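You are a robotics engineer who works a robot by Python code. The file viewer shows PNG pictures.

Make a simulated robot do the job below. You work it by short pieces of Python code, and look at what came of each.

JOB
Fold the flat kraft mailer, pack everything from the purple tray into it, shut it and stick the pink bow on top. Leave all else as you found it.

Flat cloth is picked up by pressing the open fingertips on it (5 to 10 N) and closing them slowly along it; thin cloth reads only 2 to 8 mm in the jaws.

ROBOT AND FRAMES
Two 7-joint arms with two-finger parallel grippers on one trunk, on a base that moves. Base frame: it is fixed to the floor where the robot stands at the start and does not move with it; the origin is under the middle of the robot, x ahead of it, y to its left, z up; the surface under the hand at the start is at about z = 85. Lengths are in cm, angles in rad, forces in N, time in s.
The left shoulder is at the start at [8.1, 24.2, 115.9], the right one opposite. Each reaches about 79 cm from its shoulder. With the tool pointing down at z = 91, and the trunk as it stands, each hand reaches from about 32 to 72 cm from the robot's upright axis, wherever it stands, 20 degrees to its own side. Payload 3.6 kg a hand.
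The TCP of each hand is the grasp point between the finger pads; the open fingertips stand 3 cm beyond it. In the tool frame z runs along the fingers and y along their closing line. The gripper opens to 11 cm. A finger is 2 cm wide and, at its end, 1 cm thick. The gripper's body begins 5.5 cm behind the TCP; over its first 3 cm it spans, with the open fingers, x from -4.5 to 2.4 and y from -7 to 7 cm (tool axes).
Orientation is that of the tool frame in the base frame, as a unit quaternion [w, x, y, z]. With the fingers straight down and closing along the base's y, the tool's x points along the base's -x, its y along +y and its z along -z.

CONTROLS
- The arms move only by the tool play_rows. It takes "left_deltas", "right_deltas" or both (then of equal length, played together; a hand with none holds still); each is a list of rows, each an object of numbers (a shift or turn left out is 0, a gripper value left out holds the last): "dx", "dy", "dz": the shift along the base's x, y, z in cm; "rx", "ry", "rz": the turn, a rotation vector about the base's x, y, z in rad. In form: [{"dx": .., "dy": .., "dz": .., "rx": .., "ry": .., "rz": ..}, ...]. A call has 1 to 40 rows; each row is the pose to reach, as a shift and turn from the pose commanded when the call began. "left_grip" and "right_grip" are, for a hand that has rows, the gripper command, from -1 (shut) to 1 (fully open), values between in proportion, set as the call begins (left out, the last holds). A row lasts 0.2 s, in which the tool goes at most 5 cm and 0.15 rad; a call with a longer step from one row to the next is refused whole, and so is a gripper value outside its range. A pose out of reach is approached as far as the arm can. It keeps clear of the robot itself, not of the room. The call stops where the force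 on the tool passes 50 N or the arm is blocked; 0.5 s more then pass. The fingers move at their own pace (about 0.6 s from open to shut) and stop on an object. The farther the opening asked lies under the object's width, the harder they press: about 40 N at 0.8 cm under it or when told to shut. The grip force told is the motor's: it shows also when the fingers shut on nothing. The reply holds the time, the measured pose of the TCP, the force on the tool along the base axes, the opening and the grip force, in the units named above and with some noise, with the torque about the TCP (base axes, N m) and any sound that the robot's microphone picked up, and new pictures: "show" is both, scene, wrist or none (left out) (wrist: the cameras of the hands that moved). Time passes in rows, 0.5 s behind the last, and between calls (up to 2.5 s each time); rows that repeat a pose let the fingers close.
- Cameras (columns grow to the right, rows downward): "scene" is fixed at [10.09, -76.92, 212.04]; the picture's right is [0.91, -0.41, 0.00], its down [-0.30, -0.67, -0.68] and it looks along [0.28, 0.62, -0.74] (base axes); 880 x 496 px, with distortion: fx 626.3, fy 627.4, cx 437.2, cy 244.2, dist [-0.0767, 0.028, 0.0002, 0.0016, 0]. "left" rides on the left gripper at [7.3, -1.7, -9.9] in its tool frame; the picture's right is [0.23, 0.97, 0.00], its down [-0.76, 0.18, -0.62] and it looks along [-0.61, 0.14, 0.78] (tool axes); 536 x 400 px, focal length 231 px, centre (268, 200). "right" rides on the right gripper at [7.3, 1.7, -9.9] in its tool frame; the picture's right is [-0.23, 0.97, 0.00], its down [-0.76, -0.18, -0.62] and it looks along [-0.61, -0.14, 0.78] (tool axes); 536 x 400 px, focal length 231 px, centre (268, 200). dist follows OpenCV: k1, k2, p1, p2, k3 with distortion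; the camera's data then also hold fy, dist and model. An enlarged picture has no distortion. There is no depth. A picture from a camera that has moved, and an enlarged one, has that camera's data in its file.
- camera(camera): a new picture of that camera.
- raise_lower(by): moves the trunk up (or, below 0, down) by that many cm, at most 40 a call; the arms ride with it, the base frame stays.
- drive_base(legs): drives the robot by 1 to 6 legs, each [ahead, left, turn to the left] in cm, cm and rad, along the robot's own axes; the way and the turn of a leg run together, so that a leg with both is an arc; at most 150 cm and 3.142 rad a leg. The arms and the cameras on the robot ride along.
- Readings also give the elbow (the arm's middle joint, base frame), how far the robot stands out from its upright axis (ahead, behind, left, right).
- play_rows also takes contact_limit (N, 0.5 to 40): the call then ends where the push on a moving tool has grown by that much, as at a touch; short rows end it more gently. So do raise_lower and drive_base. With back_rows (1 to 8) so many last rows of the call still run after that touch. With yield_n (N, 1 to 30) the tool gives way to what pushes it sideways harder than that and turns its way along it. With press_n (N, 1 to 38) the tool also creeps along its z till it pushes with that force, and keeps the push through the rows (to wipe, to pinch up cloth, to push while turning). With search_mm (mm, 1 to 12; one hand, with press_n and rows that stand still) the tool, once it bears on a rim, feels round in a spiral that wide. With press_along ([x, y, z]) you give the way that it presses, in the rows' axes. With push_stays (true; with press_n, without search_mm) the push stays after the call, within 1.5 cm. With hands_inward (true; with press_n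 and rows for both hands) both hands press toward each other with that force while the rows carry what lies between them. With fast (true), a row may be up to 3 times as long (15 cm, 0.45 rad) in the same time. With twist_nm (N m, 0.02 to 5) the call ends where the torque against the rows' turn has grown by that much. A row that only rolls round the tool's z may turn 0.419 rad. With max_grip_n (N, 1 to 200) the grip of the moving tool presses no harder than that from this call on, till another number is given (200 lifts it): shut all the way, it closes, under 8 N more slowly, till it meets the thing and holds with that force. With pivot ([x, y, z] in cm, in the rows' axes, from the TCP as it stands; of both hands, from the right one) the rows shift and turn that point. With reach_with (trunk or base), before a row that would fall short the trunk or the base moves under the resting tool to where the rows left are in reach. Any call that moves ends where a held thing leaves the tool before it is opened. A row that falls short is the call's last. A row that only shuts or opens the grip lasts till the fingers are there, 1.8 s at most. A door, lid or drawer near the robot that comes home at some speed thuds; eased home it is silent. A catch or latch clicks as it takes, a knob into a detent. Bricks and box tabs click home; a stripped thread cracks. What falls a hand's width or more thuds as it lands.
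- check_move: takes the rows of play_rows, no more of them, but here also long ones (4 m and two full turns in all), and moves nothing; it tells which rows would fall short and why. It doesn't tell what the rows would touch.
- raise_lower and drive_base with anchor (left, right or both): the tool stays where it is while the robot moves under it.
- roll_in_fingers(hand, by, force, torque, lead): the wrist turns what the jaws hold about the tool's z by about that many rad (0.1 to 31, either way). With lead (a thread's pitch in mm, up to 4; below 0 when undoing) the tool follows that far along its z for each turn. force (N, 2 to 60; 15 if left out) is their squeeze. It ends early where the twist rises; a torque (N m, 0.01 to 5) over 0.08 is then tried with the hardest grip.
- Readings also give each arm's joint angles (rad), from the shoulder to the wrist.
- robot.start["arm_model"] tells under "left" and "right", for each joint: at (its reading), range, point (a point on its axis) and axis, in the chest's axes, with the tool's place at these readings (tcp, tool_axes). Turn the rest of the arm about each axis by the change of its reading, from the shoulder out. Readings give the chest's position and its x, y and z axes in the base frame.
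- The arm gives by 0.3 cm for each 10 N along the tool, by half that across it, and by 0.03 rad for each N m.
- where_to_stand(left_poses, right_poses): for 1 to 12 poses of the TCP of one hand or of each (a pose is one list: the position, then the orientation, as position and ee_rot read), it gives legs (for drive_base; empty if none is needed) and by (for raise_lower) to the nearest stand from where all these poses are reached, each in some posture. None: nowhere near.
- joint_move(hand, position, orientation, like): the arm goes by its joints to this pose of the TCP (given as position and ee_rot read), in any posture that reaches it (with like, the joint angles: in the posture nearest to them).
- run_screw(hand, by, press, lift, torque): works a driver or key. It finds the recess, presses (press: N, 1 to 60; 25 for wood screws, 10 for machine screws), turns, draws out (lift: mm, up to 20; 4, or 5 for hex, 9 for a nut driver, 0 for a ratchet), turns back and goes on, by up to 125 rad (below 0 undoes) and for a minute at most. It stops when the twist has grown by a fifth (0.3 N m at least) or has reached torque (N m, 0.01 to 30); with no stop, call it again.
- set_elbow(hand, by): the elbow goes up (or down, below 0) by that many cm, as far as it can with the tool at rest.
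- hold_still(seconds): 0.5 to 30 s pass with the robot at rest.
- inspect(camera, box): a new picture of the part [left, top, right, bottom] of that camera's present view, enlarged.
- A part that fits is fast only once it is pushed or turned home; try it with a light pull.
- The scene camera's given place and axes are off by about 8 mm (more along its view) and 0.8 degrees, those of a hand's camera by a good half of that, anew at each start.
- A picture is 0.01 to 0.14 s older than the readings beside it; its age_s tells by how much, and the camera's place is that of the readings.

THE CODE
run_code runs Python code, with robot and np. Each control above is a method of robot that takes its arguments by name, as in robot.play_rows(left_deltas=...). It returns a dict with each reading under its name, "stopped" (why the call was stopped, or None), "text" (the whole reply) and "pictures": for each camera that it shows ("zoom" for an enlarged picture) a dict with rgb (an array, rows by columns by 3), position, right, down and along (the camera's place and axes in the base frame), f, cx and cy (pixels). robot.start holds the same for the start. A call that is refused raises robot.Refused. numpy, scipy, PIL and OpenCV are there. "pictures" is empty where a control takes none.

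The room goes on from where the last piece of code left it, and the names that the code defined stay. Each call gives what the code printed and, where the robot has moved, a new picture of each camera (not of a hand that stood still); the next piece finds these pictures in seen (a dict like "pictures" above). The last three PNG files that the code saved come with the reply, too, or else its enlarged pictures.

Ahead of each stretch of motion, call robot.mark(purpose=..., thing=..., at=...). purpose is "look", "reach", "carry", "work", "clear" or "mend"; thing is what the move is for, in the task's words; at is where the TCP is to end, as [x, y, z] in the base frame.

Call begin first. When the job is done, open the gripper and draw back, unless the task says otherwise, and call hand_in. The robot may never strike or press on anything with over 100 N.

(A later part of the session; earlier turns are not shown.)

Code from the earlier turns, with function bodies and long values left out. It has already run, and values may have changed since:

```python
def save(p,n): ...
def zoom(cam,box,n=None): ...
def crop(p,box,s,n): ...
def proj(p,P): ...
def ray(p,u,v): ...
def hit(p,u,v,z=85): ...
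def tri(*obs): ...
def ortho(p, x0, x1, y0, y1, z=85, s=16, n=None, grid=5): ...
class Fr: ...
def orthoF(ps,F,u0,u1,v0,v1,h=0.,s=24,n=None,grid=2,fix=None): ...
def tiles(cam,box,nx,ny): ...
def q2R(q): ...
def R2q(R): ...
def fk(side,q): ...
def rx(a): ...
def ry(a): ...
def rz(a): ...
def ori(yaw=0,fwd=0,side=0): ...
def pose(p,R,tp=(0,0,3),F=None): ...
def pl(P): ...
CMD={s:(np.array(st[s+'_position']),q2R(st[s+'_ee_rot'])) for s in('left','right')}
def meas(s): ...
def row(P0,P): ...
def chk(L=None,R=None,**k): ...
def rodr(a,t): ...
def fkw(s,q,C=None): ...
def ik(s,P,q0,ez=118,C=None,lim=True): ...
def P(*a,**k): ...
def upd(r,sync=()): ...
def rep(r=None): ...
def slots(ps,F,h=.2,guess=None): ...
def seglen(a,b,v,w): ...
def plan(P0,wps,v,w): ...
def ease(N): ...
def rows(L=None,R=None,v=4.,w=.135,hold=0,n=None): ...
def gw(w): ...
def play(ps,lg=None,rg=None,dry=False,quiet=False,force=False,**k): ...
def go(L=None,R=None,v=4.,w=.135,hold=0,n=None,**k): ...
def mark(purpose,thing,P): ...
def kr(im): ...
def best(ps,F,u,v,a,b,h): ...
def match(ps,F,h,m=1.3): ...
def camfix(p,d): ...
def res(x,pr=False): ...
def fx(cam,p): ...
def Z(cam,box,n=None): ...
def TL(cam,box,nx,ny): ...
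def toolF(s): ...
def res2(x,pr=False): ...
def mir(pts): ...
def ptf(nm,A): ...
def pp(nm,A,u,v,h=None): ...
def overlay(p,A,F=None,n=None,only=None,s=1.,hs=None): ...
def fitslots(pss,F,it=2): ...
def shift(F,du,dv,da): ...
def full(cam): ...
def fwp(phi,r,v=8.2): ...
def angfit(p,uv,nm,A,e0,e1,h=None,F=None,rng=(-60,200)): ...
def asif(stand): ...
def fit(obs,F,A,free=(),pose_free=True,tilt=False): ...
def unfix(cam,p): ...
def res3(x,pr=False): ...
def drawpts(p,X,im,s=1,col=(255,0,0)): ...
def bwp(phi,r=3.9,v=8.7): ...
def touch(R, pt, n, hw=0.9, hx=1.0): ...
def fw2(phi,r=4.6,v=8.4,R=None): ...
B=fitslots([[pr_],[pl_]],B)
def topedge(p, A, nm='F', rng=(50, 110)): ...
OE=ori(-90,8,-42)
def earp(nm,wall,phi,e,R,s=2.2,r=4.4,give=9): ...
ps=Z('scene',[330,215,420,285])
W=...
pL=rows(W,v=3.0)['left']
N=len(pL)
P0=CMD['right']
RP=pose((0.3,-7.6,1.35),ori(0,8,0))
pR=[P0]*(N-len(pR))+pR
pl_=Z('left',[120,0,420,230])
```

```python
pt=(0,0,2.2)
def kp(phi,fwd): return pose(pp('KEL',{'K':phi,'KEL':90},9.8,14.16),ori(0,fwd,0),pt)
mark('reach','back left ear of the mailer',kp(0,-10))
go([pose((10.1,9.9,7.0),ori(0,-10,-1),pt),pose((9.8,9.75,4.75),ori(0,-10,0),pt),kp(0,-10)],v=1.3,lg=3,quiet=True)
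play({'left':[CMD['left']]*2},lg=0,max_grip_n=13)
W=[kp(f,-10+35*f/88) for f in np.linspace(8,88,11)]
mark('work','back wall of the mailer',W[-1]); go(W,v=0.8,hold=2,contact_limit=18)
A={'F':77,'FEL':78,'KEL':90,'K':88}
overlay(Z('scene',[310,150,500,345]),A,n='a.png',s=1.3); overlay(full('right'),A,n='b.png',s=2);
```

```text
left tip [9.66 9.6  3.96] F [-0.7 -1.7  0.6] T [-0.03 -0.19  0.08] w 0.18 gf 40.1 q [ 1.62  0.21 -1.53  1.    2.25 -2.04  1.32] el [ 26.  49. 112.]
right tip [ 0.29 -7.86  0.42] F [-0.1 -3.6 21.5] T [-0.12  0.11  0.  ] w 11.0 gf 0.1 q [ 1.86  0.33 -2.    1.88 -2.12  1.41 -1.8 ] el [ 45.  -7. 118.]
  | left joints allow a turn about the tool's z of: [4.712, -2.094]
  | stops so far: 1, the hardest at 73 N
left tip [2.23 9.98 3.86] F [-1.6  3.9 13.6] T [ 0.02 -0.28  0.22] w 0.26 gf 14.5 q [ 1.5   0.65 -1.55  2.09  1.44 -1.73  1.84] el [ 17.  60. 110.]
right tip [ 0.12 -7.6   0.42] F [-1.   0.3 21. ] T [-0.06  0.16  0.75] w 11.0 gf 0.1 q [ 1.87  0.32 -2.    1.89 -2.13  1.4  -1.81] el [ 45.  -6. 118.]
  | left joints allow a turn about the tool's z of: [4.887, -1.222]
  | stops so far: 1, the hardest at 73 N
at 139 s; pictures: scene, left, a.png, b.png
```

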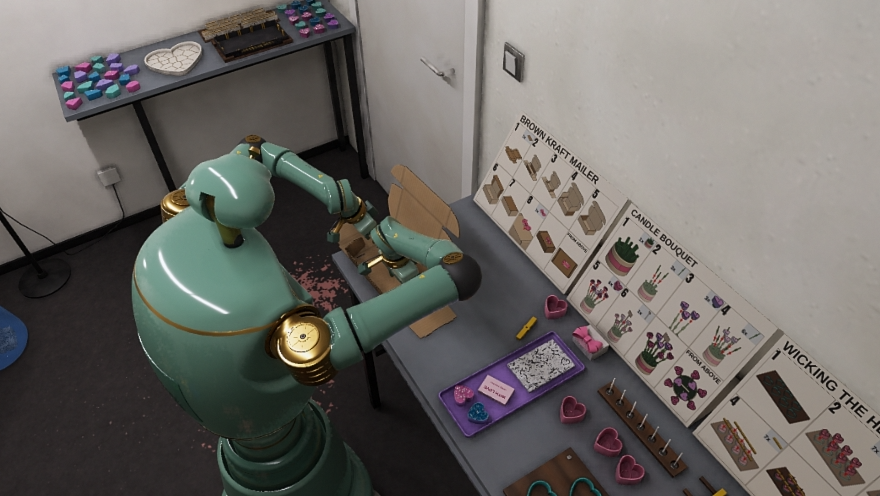

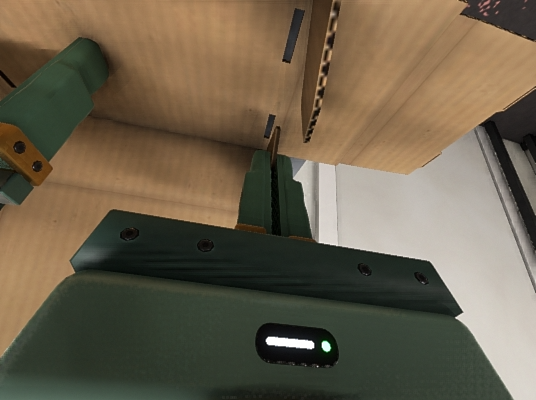

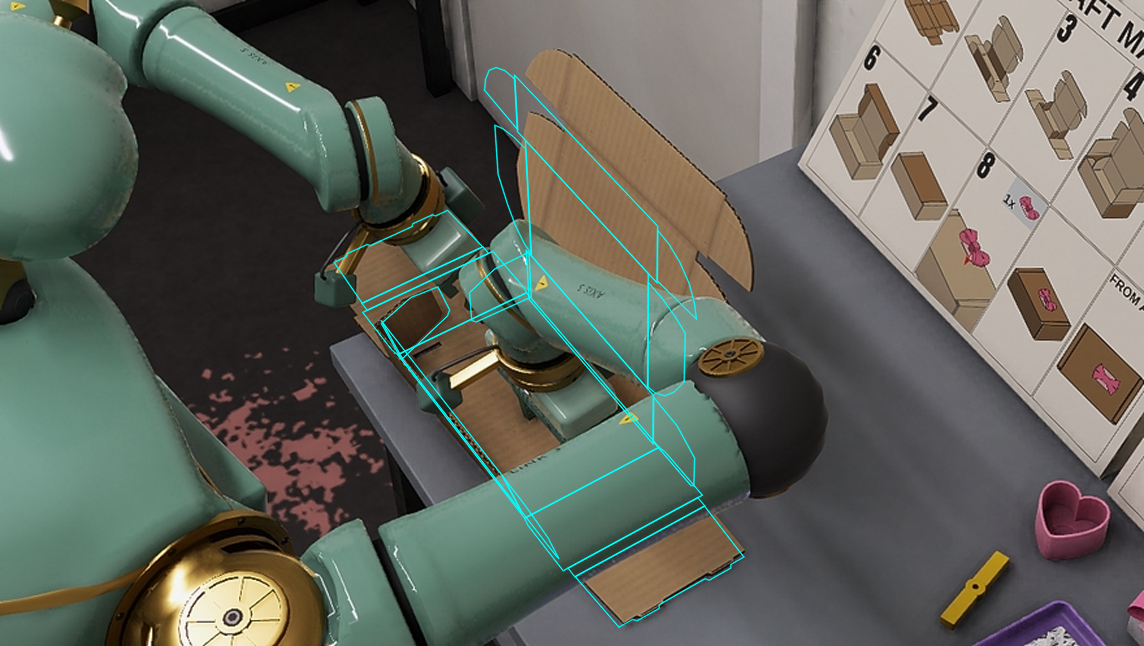

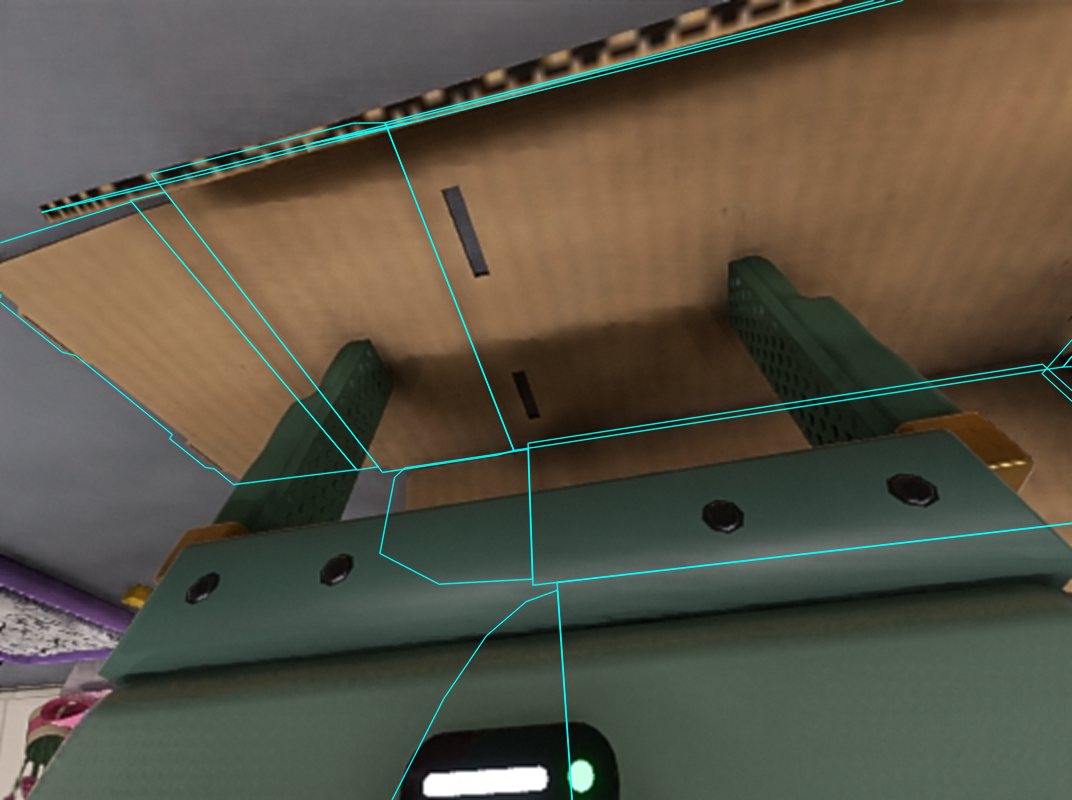

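```python
pr_=full('right'); pl_=full('left')
B=fitslots([[pr_],[pl_]],shift(B,-.3,.4,1.5))
A={'F':77,'FEL':78,'KEL':90,'K':78}
ps=Z('scene',[370,155,490,265]); overlay(ps,A,n='a.png',s=1.3); pl2=Z('left',[60,40,360,260]); overlay(pl2,A,n='b.png',s=2); rep()
```

```text
slots 3 res 0.04 [40.64 27.56 85.  ] 11.98
left tip [2.96 9.76 3.86] F [-1.5  4.  13.6] T [ 0.01 -0.28  0.22] w 0.26 gf 14.5 q [ 1.5   0.65 -1.55  2.09  1.44 -1.73  1.84] el [ 17.  60. 110.]
right tip [ 0.21 -7.73  0.42] F [-1.   0.3 21. ] T [-0.06  0.17  0.75] w 11.0 gf 0.1 q [ 1.87  0.32 -2.    1.89 -2.13  1.4  -1.81] el [ 45.  -6. 118.]
  | left joints allow a turn about the tool's z of: [4.887, -1.222]
  | stops so far: 1, the hardest at 73 N
at 139 s; pictures: a.png, b.png
```

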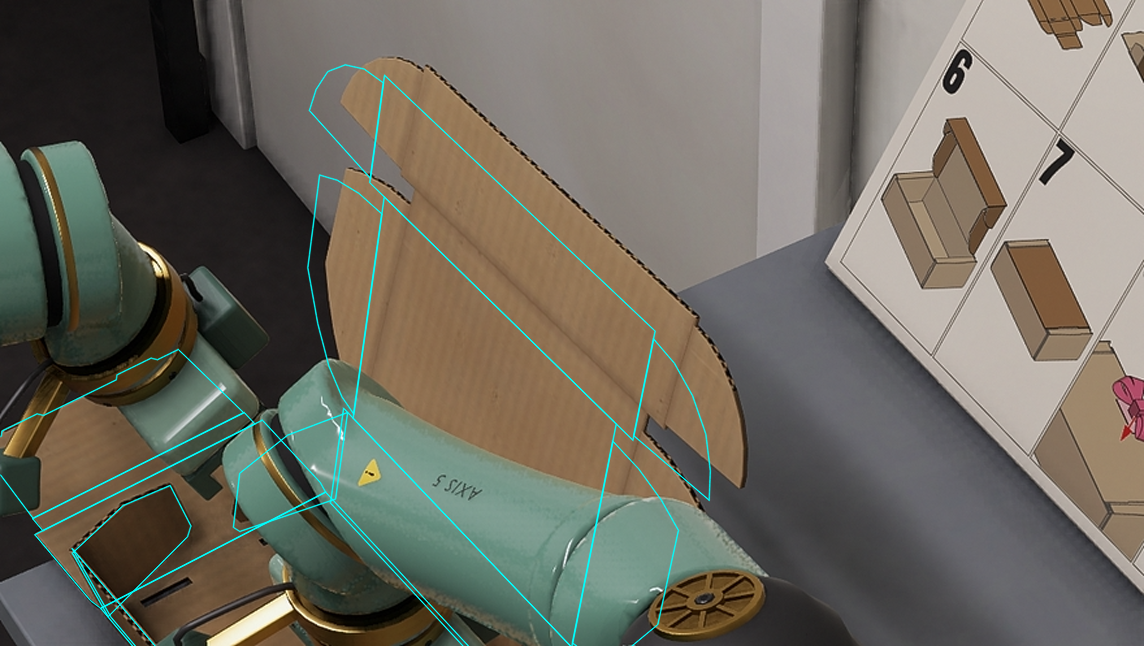

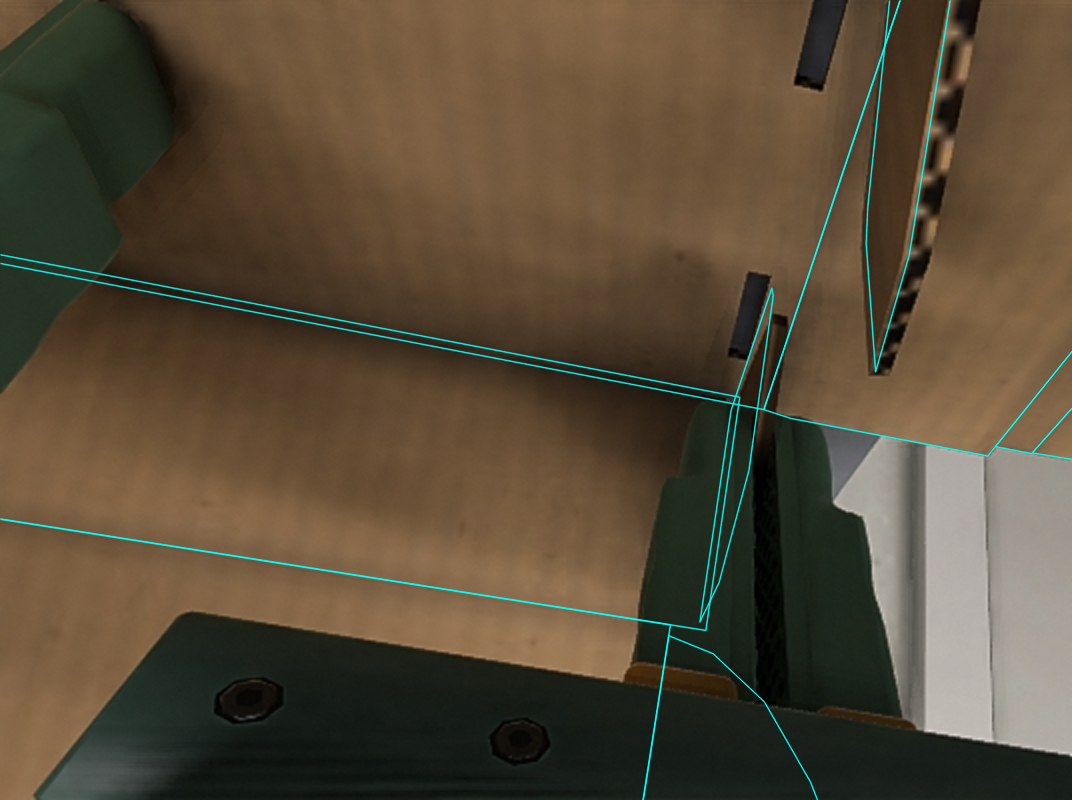

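```python
_,A=fit([(ps,(341/1.3,101/1.3),'CL',(25.27,15,.3)),(ps,(426/1.3,69/1.3),'T',(30.35,9.92,.3)),(ps,(696/1.3,321/1.3),'T',(30.35,-9.92,.3)),(ps,(346/1.3,171/1.3),'WL',(22.6,13.65,.3)),(pl2,(780/2,320/2),'KEL',(6.5,14.9,.15))],B,dict(A,lid=0),['K','lid','KEL'],pose_free=False)
def about(P,pt,axis,deg,F=None):
    F=F or B; c=F.w(pt); R=rodr(F.R@np.array(axis,float),np.radians(deg)); return (c+R@(P[0]-c),R@P[1])
d=87-A['K']; print(d)
P0=CMD['left']
play({'left':[P0]*2},lg=0,max_grip_n=200,quiet=True)
W=[about(P0,(6.19,0,.15),(0,-1,0),d*f) for f in(.33,.66,1)]
W=[(p+np.array([0,0,.15*f]),R) for (p,R),f in zip(W,(.33,.66,1))]
mark('work','back wall of the mailer',W[-1]); go(W,v=.5,w=.06,hold=2,contact_limit=14)
A['K']=87
ps=Z('scene',[370,155,490,265]); overlay(ps,A,n='a.png',s=1.3); pl2=Z('left',[60,40,360,260]); overlay(pl2,A,n='b.png',s=2);
```

```text
res [-0.    0.1  -0.06 -0.13  0.   -0.08  0.03 -0.12  0.   -0.01] shift [0. 0. 0.] pose [40.64 27.56 85.  ] 11.98 {'K': 72.1, 'lid': 1.2, 'KEL': 89.1}
14.942362124068353
left tip [2.22 9.65 2.91] F [-1.6  4.7 10.2] T [-0.04 -0.32  0.28] w 0.2 gf 40.3 q [ 1.37  0.7  -1.6   2.24  1.01 -1.74  1.99] el [ 14.  61. 107.]
right tip [ 0.24 -7.75  0.42] F [-0.8 -0.  21.9] T [0.06 0.13 0.49] w 11.0 gf 0.0 q [ 1.87  0.32 -2.    1.89 -2.13  1.4  -1.8 ] el [ 45.  -6. 118.]
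  | left joints allow a turn about the tool's z of: [5.585, -2.094]
  | stops so far: 1, the hardest at 73 N
at 141 s; pictures: scene, left, a.png, b.png
```

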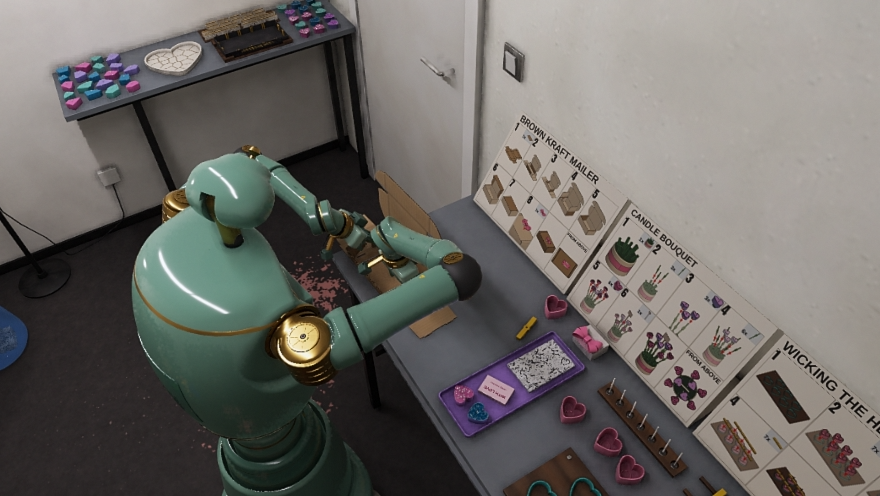

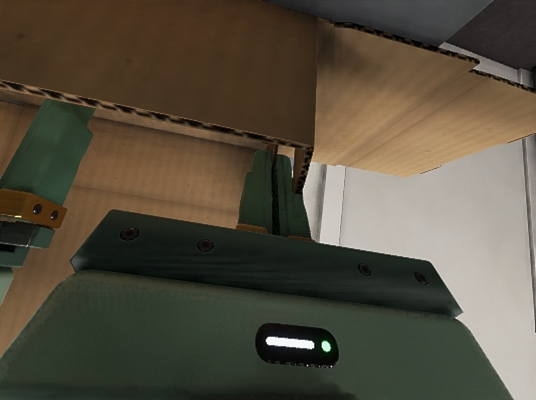

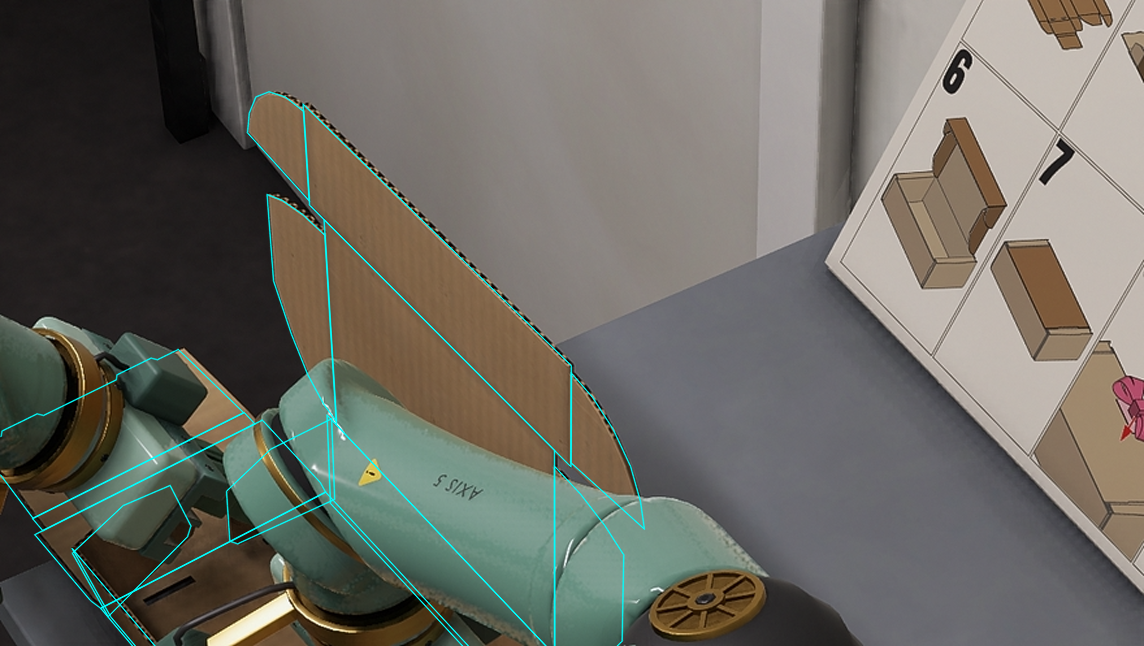

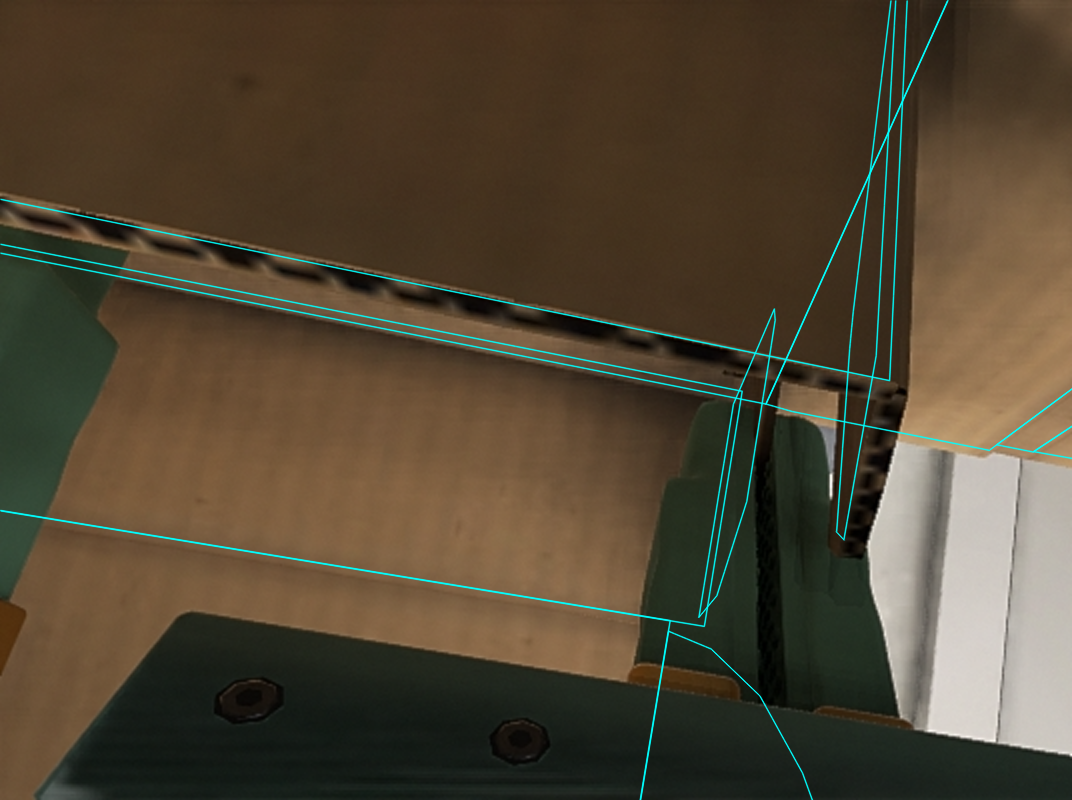

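```python
OG=ry(3)@ori(-90,0,65)
def kg(v,h): return pose((6.19+(h-.15)*.052,v,h),OG)
CMD['right']=meas('right'); P0=CMD['right']
W=[(P0[0]+[0,0,2.2],P0[1]),pose((0,-12.5,6),ori(-15,8,15)),pose((1,-20,7),ori(-60,3,45)),kg(-18.2,3.6)]
go(R=W+[kg(-8,2)],dry=True)
mark('reach','back wall of the mailer',kg(-8,2)); go(R=W,rg=3.6,v=3.5)
overlay(full('right'),A,n='a.png',s=2);
```

```text
20 rows: every row is in reach
left tip [2.27 9.57 2.89] F [-2.1  4.  11.2] T [-0.07 -0.42  0.18] w 0.2 gf 39.6 q [ 1.37  0.7  -1.6   2.25  1.   -1.74  1.99] el [ 14.  61. 106.]
right tip [  6.53 -18.41   2.69] F [ 0.   0.1 -0.5] T [ 0.    0.01 -0.02] w 3.58 gf 0.0 q [ 1.22  1.03 -1.46  1.59 -0.83  0.97 -1.81] el [ 37. -28. 107.]
  | right joints allow a turn about the tool's z of: [5.411, -1.222]
  | stops so far: 1, the hardest at 73 N
at 146 s; pictures: scene, right, a.png
```

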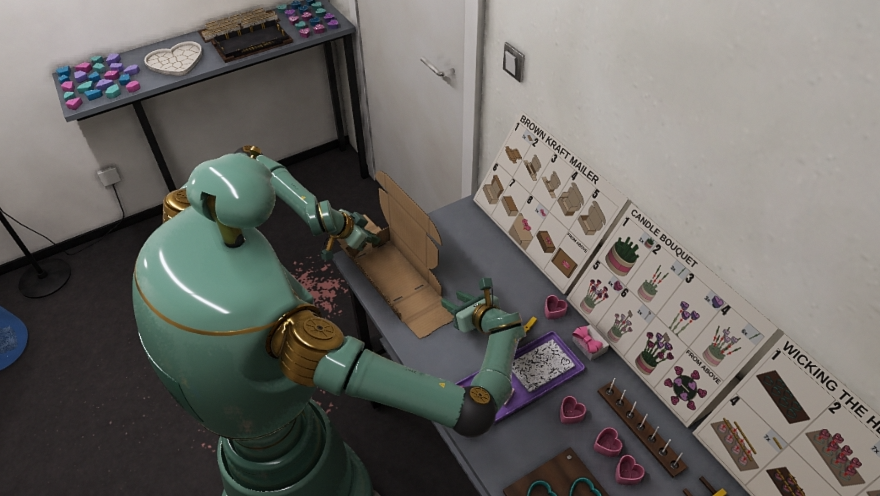

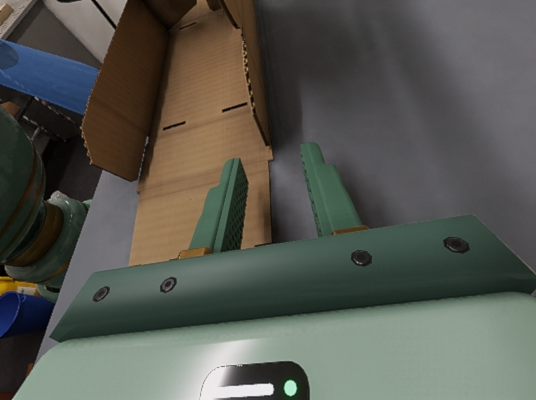

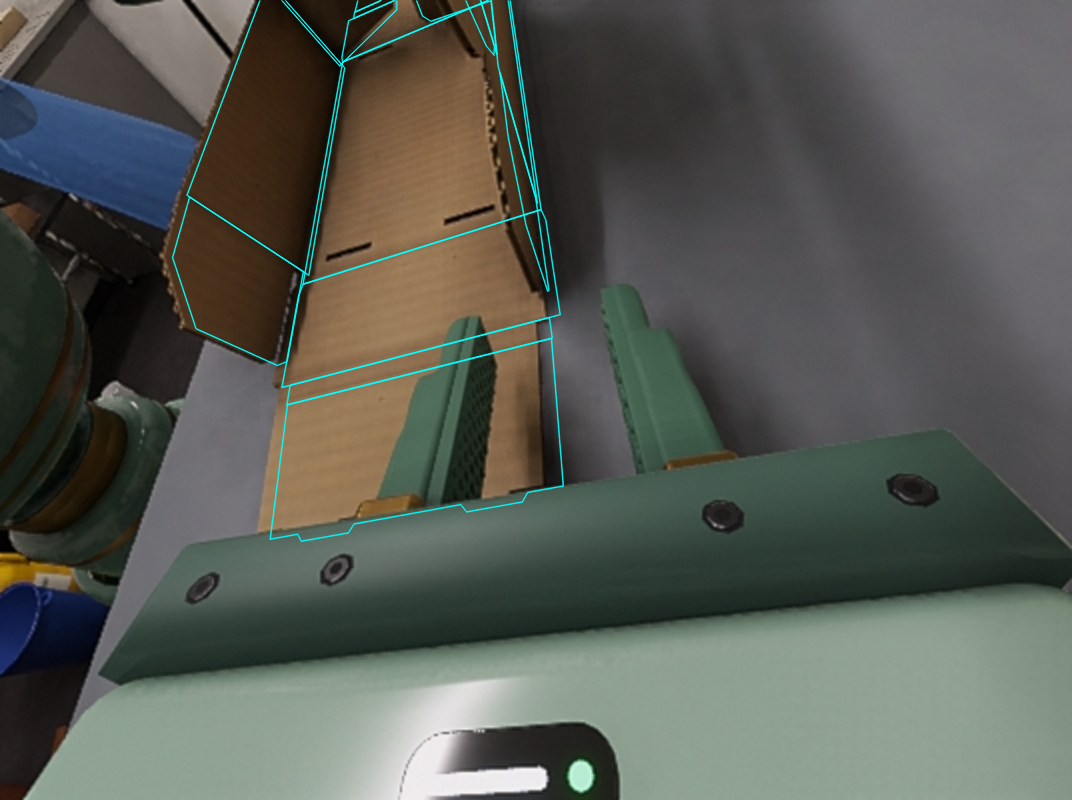

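```python
CMD['right']=meas('right')
pr_=Z('right',[60,0,330,200]); overlay(pr_,A,n='a.png',s=2)
ps=Z('scene',[330,160,490,345]); overlay(ps,A,n='b.png',s=2);
```

```text
at 146 s; pictures: a.png, b.png
```

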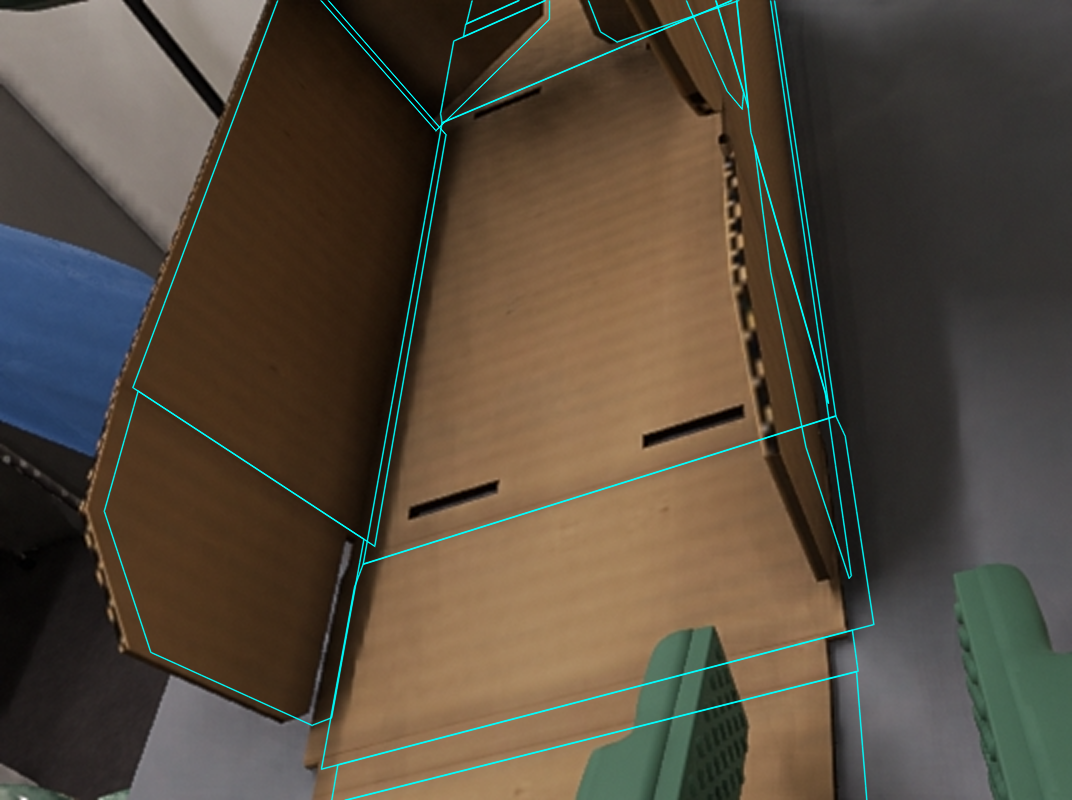

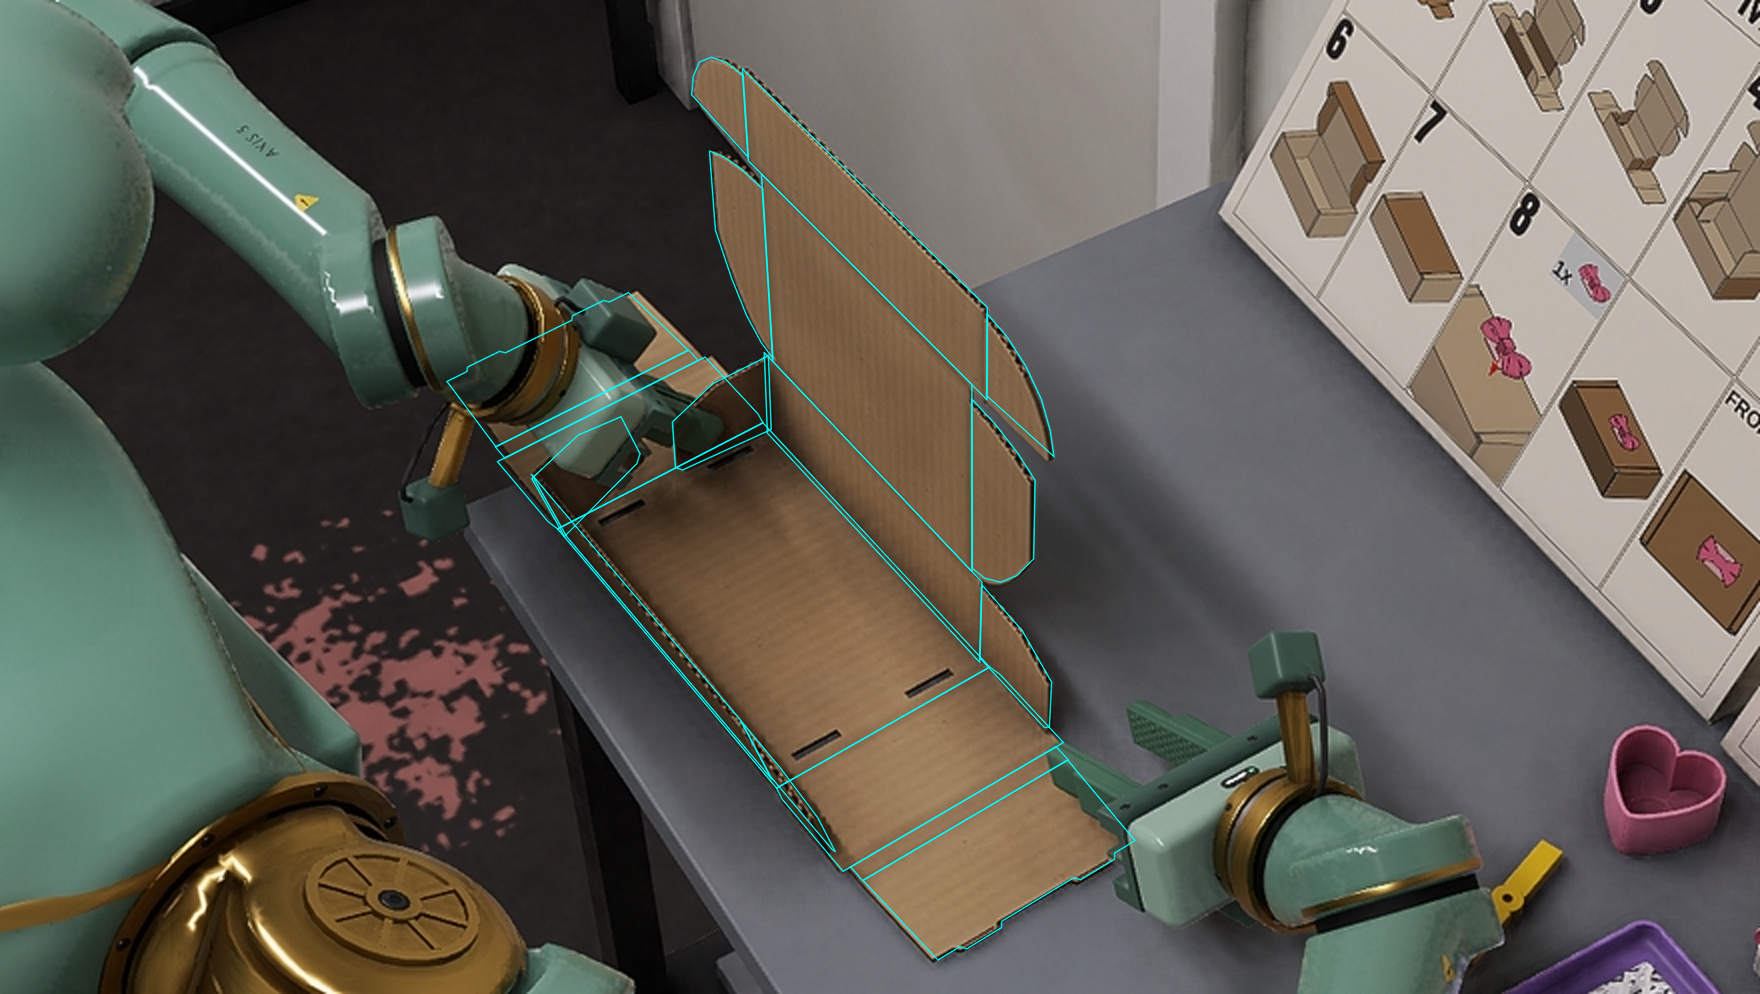

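```python
B=shift(B,-.1,0,-1.0)
W=[kg(-14,2.4),kg(-8.0,2.0)]
mark('reach','back wall of the mailer',W[-1]); go(R=W,v=2.0,quiet=True)
play({'right':[CMD['right']]*2},rg=0)
ps=Z('scene',[330,160,490,345]); overlay(ps,A,n='b.png',s=1.5);
```

```text
left tip [2.23 9.61 2.9 ] F [-0.   1.8 13.1] T [-0.06 -0.07  0.11] w 0.2 gf 40.0 q [ 1.37  0.7  -1.6   2.24  1.01 -1.73  1.98] el [ 14.  61. 107.]
right tip [ 6.25 -8.    1.83] F [-0.5 -0.  -0.1] T [ 0.09 -0.5   0.01] w 0.22 gf 40.0 q [ 1.26  0.83 -1.54  1.64 -0.87  0.66 -1.57] el [ 40. -23. 105.]
  | right joints allow a turn about the tool's z of: [5.585, -1.571]
  | stops so far: 1, the hardest at 73 N
at 149 s; pictures: scene, right, b.png
```

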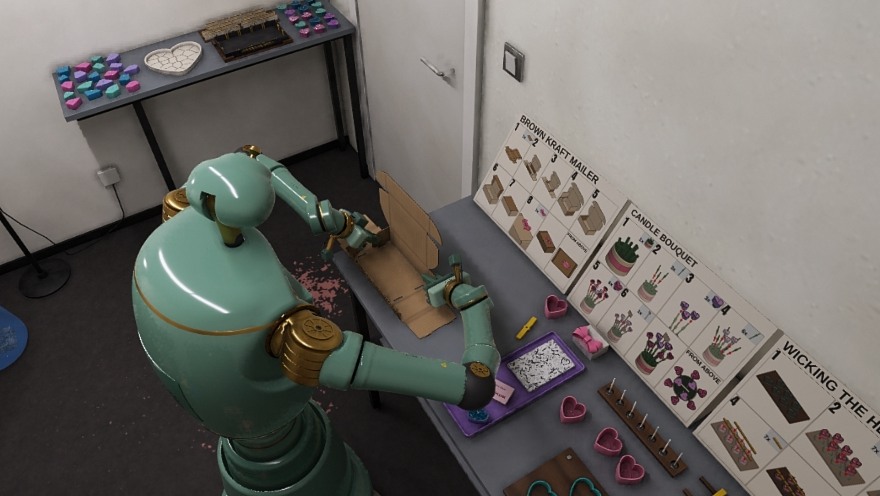

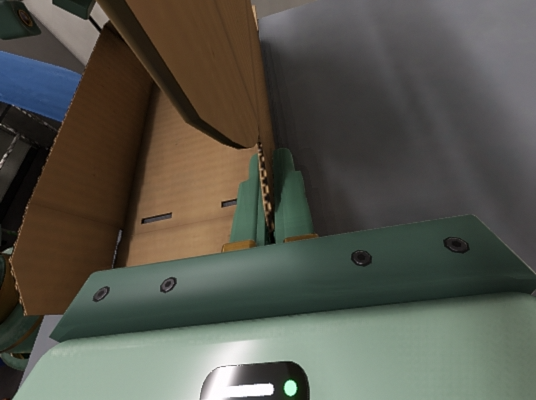

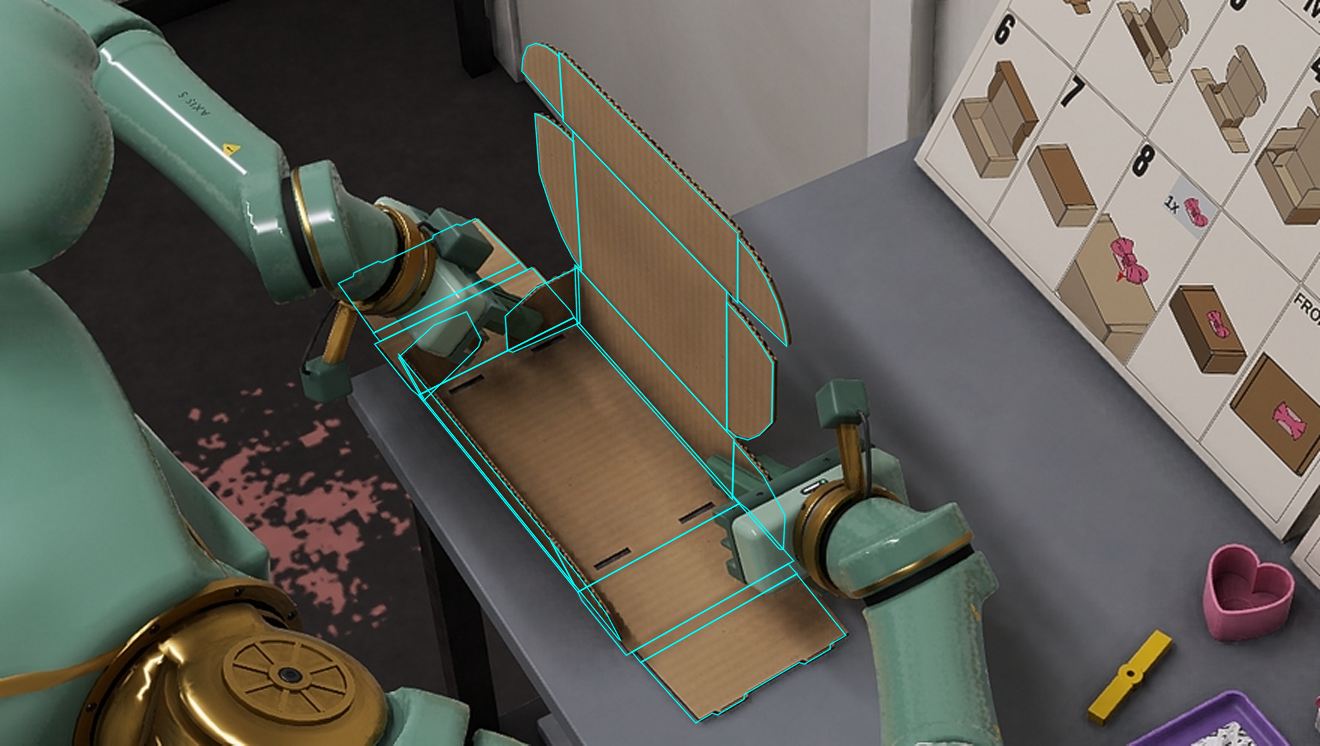

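```python
P0=CMD['left']
mark('clear','back left ear of the mailer',(P0[0]+[0,0,5],0))
play({'left':[P0]*1},lg=1.3,quiet=True)
O1=ori(0,20,-12)
W=[(P0[0]+[0,0,4.8],P0[1]),pose((-4,8.5,8.6),ori(0,30,-6)),pose((-9.6,7.5,7.8),O1),pose((-9.6,7.2,4.4),O1)]
mark('reach','front wall of the mailer',W[-1]); go(W,v=3,quiet=True)
W=[pose((-7.15,7.2,4.2),O1)]
mark('work','front wall of the mailer',W[-1]); go(W,v=.7,hold=3,contact_limit=6)
ps=Z('scene',[330,160,490,345]); overlay(ps,dict(A,F=90,KEL=85),n='b.png',s=1.5);
```

```text
left tip [-7.05  7.24  4.17] F [-0.3 -0.6  0.3] T [0.03 0.   0.01] w 1.28 gf 0.0 q [ 1.4   0.79 -1.48  2.4   1.48 -1.68  2.01] el [ 12.  63. 108.]
right tip [ 6.51 -7.91  1.86] F [0.6 0.6 1.9] T [ 0.01  0.1  -0.12] w 0.22 gf 40.5 q [ 1.26  0.83 -1.54  1.64 -0.87  0.67 -1.56] el [ 40. -23. 105.]
  | left joints allow a turn about the tool's z of: [5.061, -0.873]
  | stops so far: 1, the hardest at 73 N
at 155 s; pictures: scene, left, b.png
```

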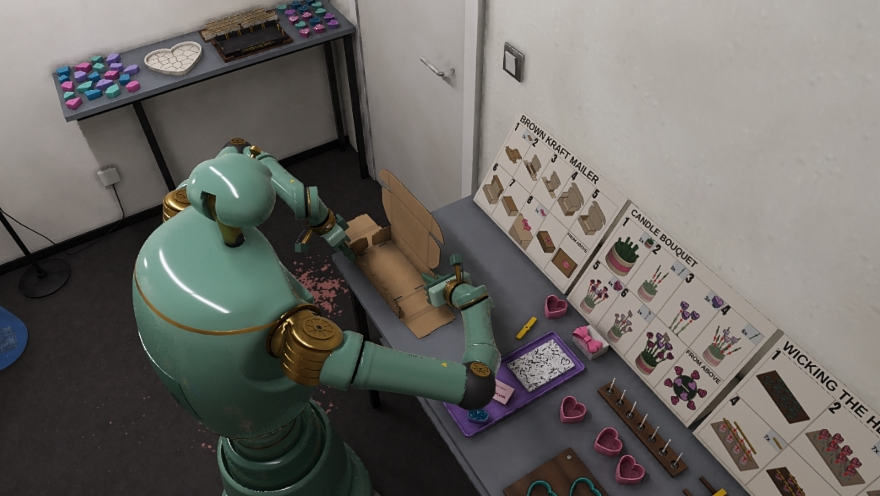

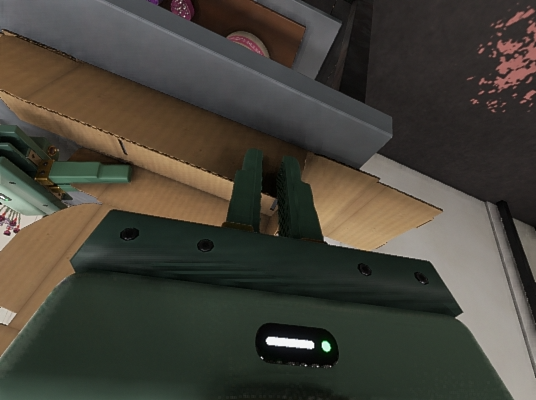

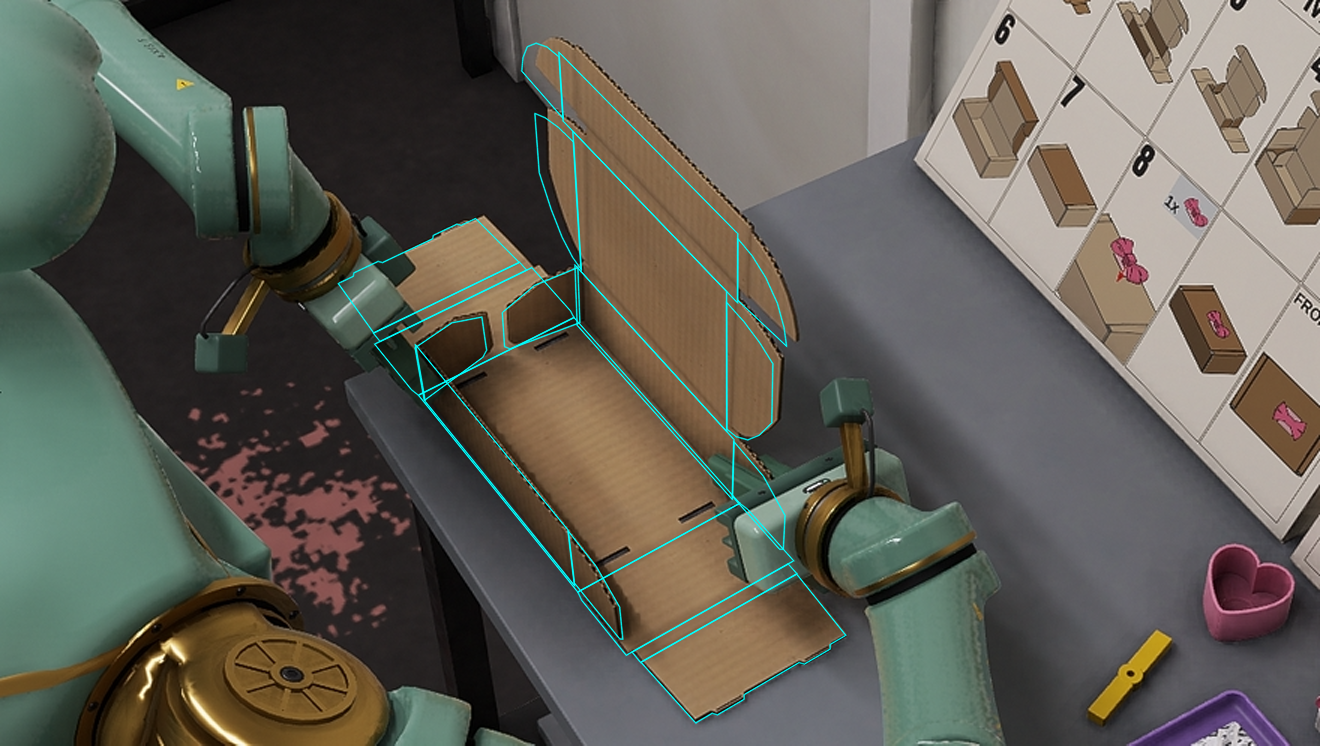

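```python
w0=3.4
def sp(sg,vh,tau,pt,fwd=8,u=0.,w=None):
    w=w0 if w is None else w
    y={'A':w/2,'B':-w/2,'Bo':-w/2-.9,'c':0}[pt]*sg
    return pose((u,sg*vh[0],vh[1]),ori(0,fwd,-sg*tau),(0,y,3))
W=[pose((-8.3,7.3,4.3),O1),pose((-9.6,9,4.8),O1),pose((-8,18,6),ori(0,14,-35)),sp(1,(26,2.2),60,'Bo',u=-1),sp(1,(23.8,-.1),64,'Bo'),sp(1,(21.3,-.95),64,'Bo')]
pL=rows(W,v=3)['left']; pL=rows(W[:1],v=.5)['left']+pL[1:]
RG=about(CMD['right'],(6.19,0,.15),(0,-1,0),2.5)
pR=rows(R=[RG],n=len(pL))['right']
mark('reach','left side wall of the mailer',W[-1]); play({'left':pL,'right':pR},lg=w0)
A.update(F=82,K=87,KEL=85)
ps=Z('scene',[310,160,490,345]); overlay(ps,A,n='b.png',s=1.5); overlay(full('left'),A,n='a.png',s=2); print(topedge(Z('scene',[340,240,440,320]),{}))
```

```text
left tip [ 0.13 22.5  -3.29] F [1.3 0.6 1. ] T [-0.04 -0.02  0.01] w 3.33 gf 0.1 q [ 0.83  0.95 -0.97  1.28  2.76 -1.44  0.16] el [  3.  63. 101.]
right tip [ 6.11 -7.93  1.94] F [-0.3  0.2  1.2] T [ 0.05  0.14 -0.04] w 0.22 gf 39.4 q [ 1.26  0.84 -1.54  1.67 -0.88  0.63 -1.56] el [ 40. -23. 106.]
  | left joints allow a turn about the tool's z of: [4.189, -2.793]
  | right joints allow a turn about the tool's z of: [5.76, -1.571]
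  | stops so far: 1, the hardest at 73 N
82.5
at 159 s; pictures: scene, right, left, b.png, a.png
```

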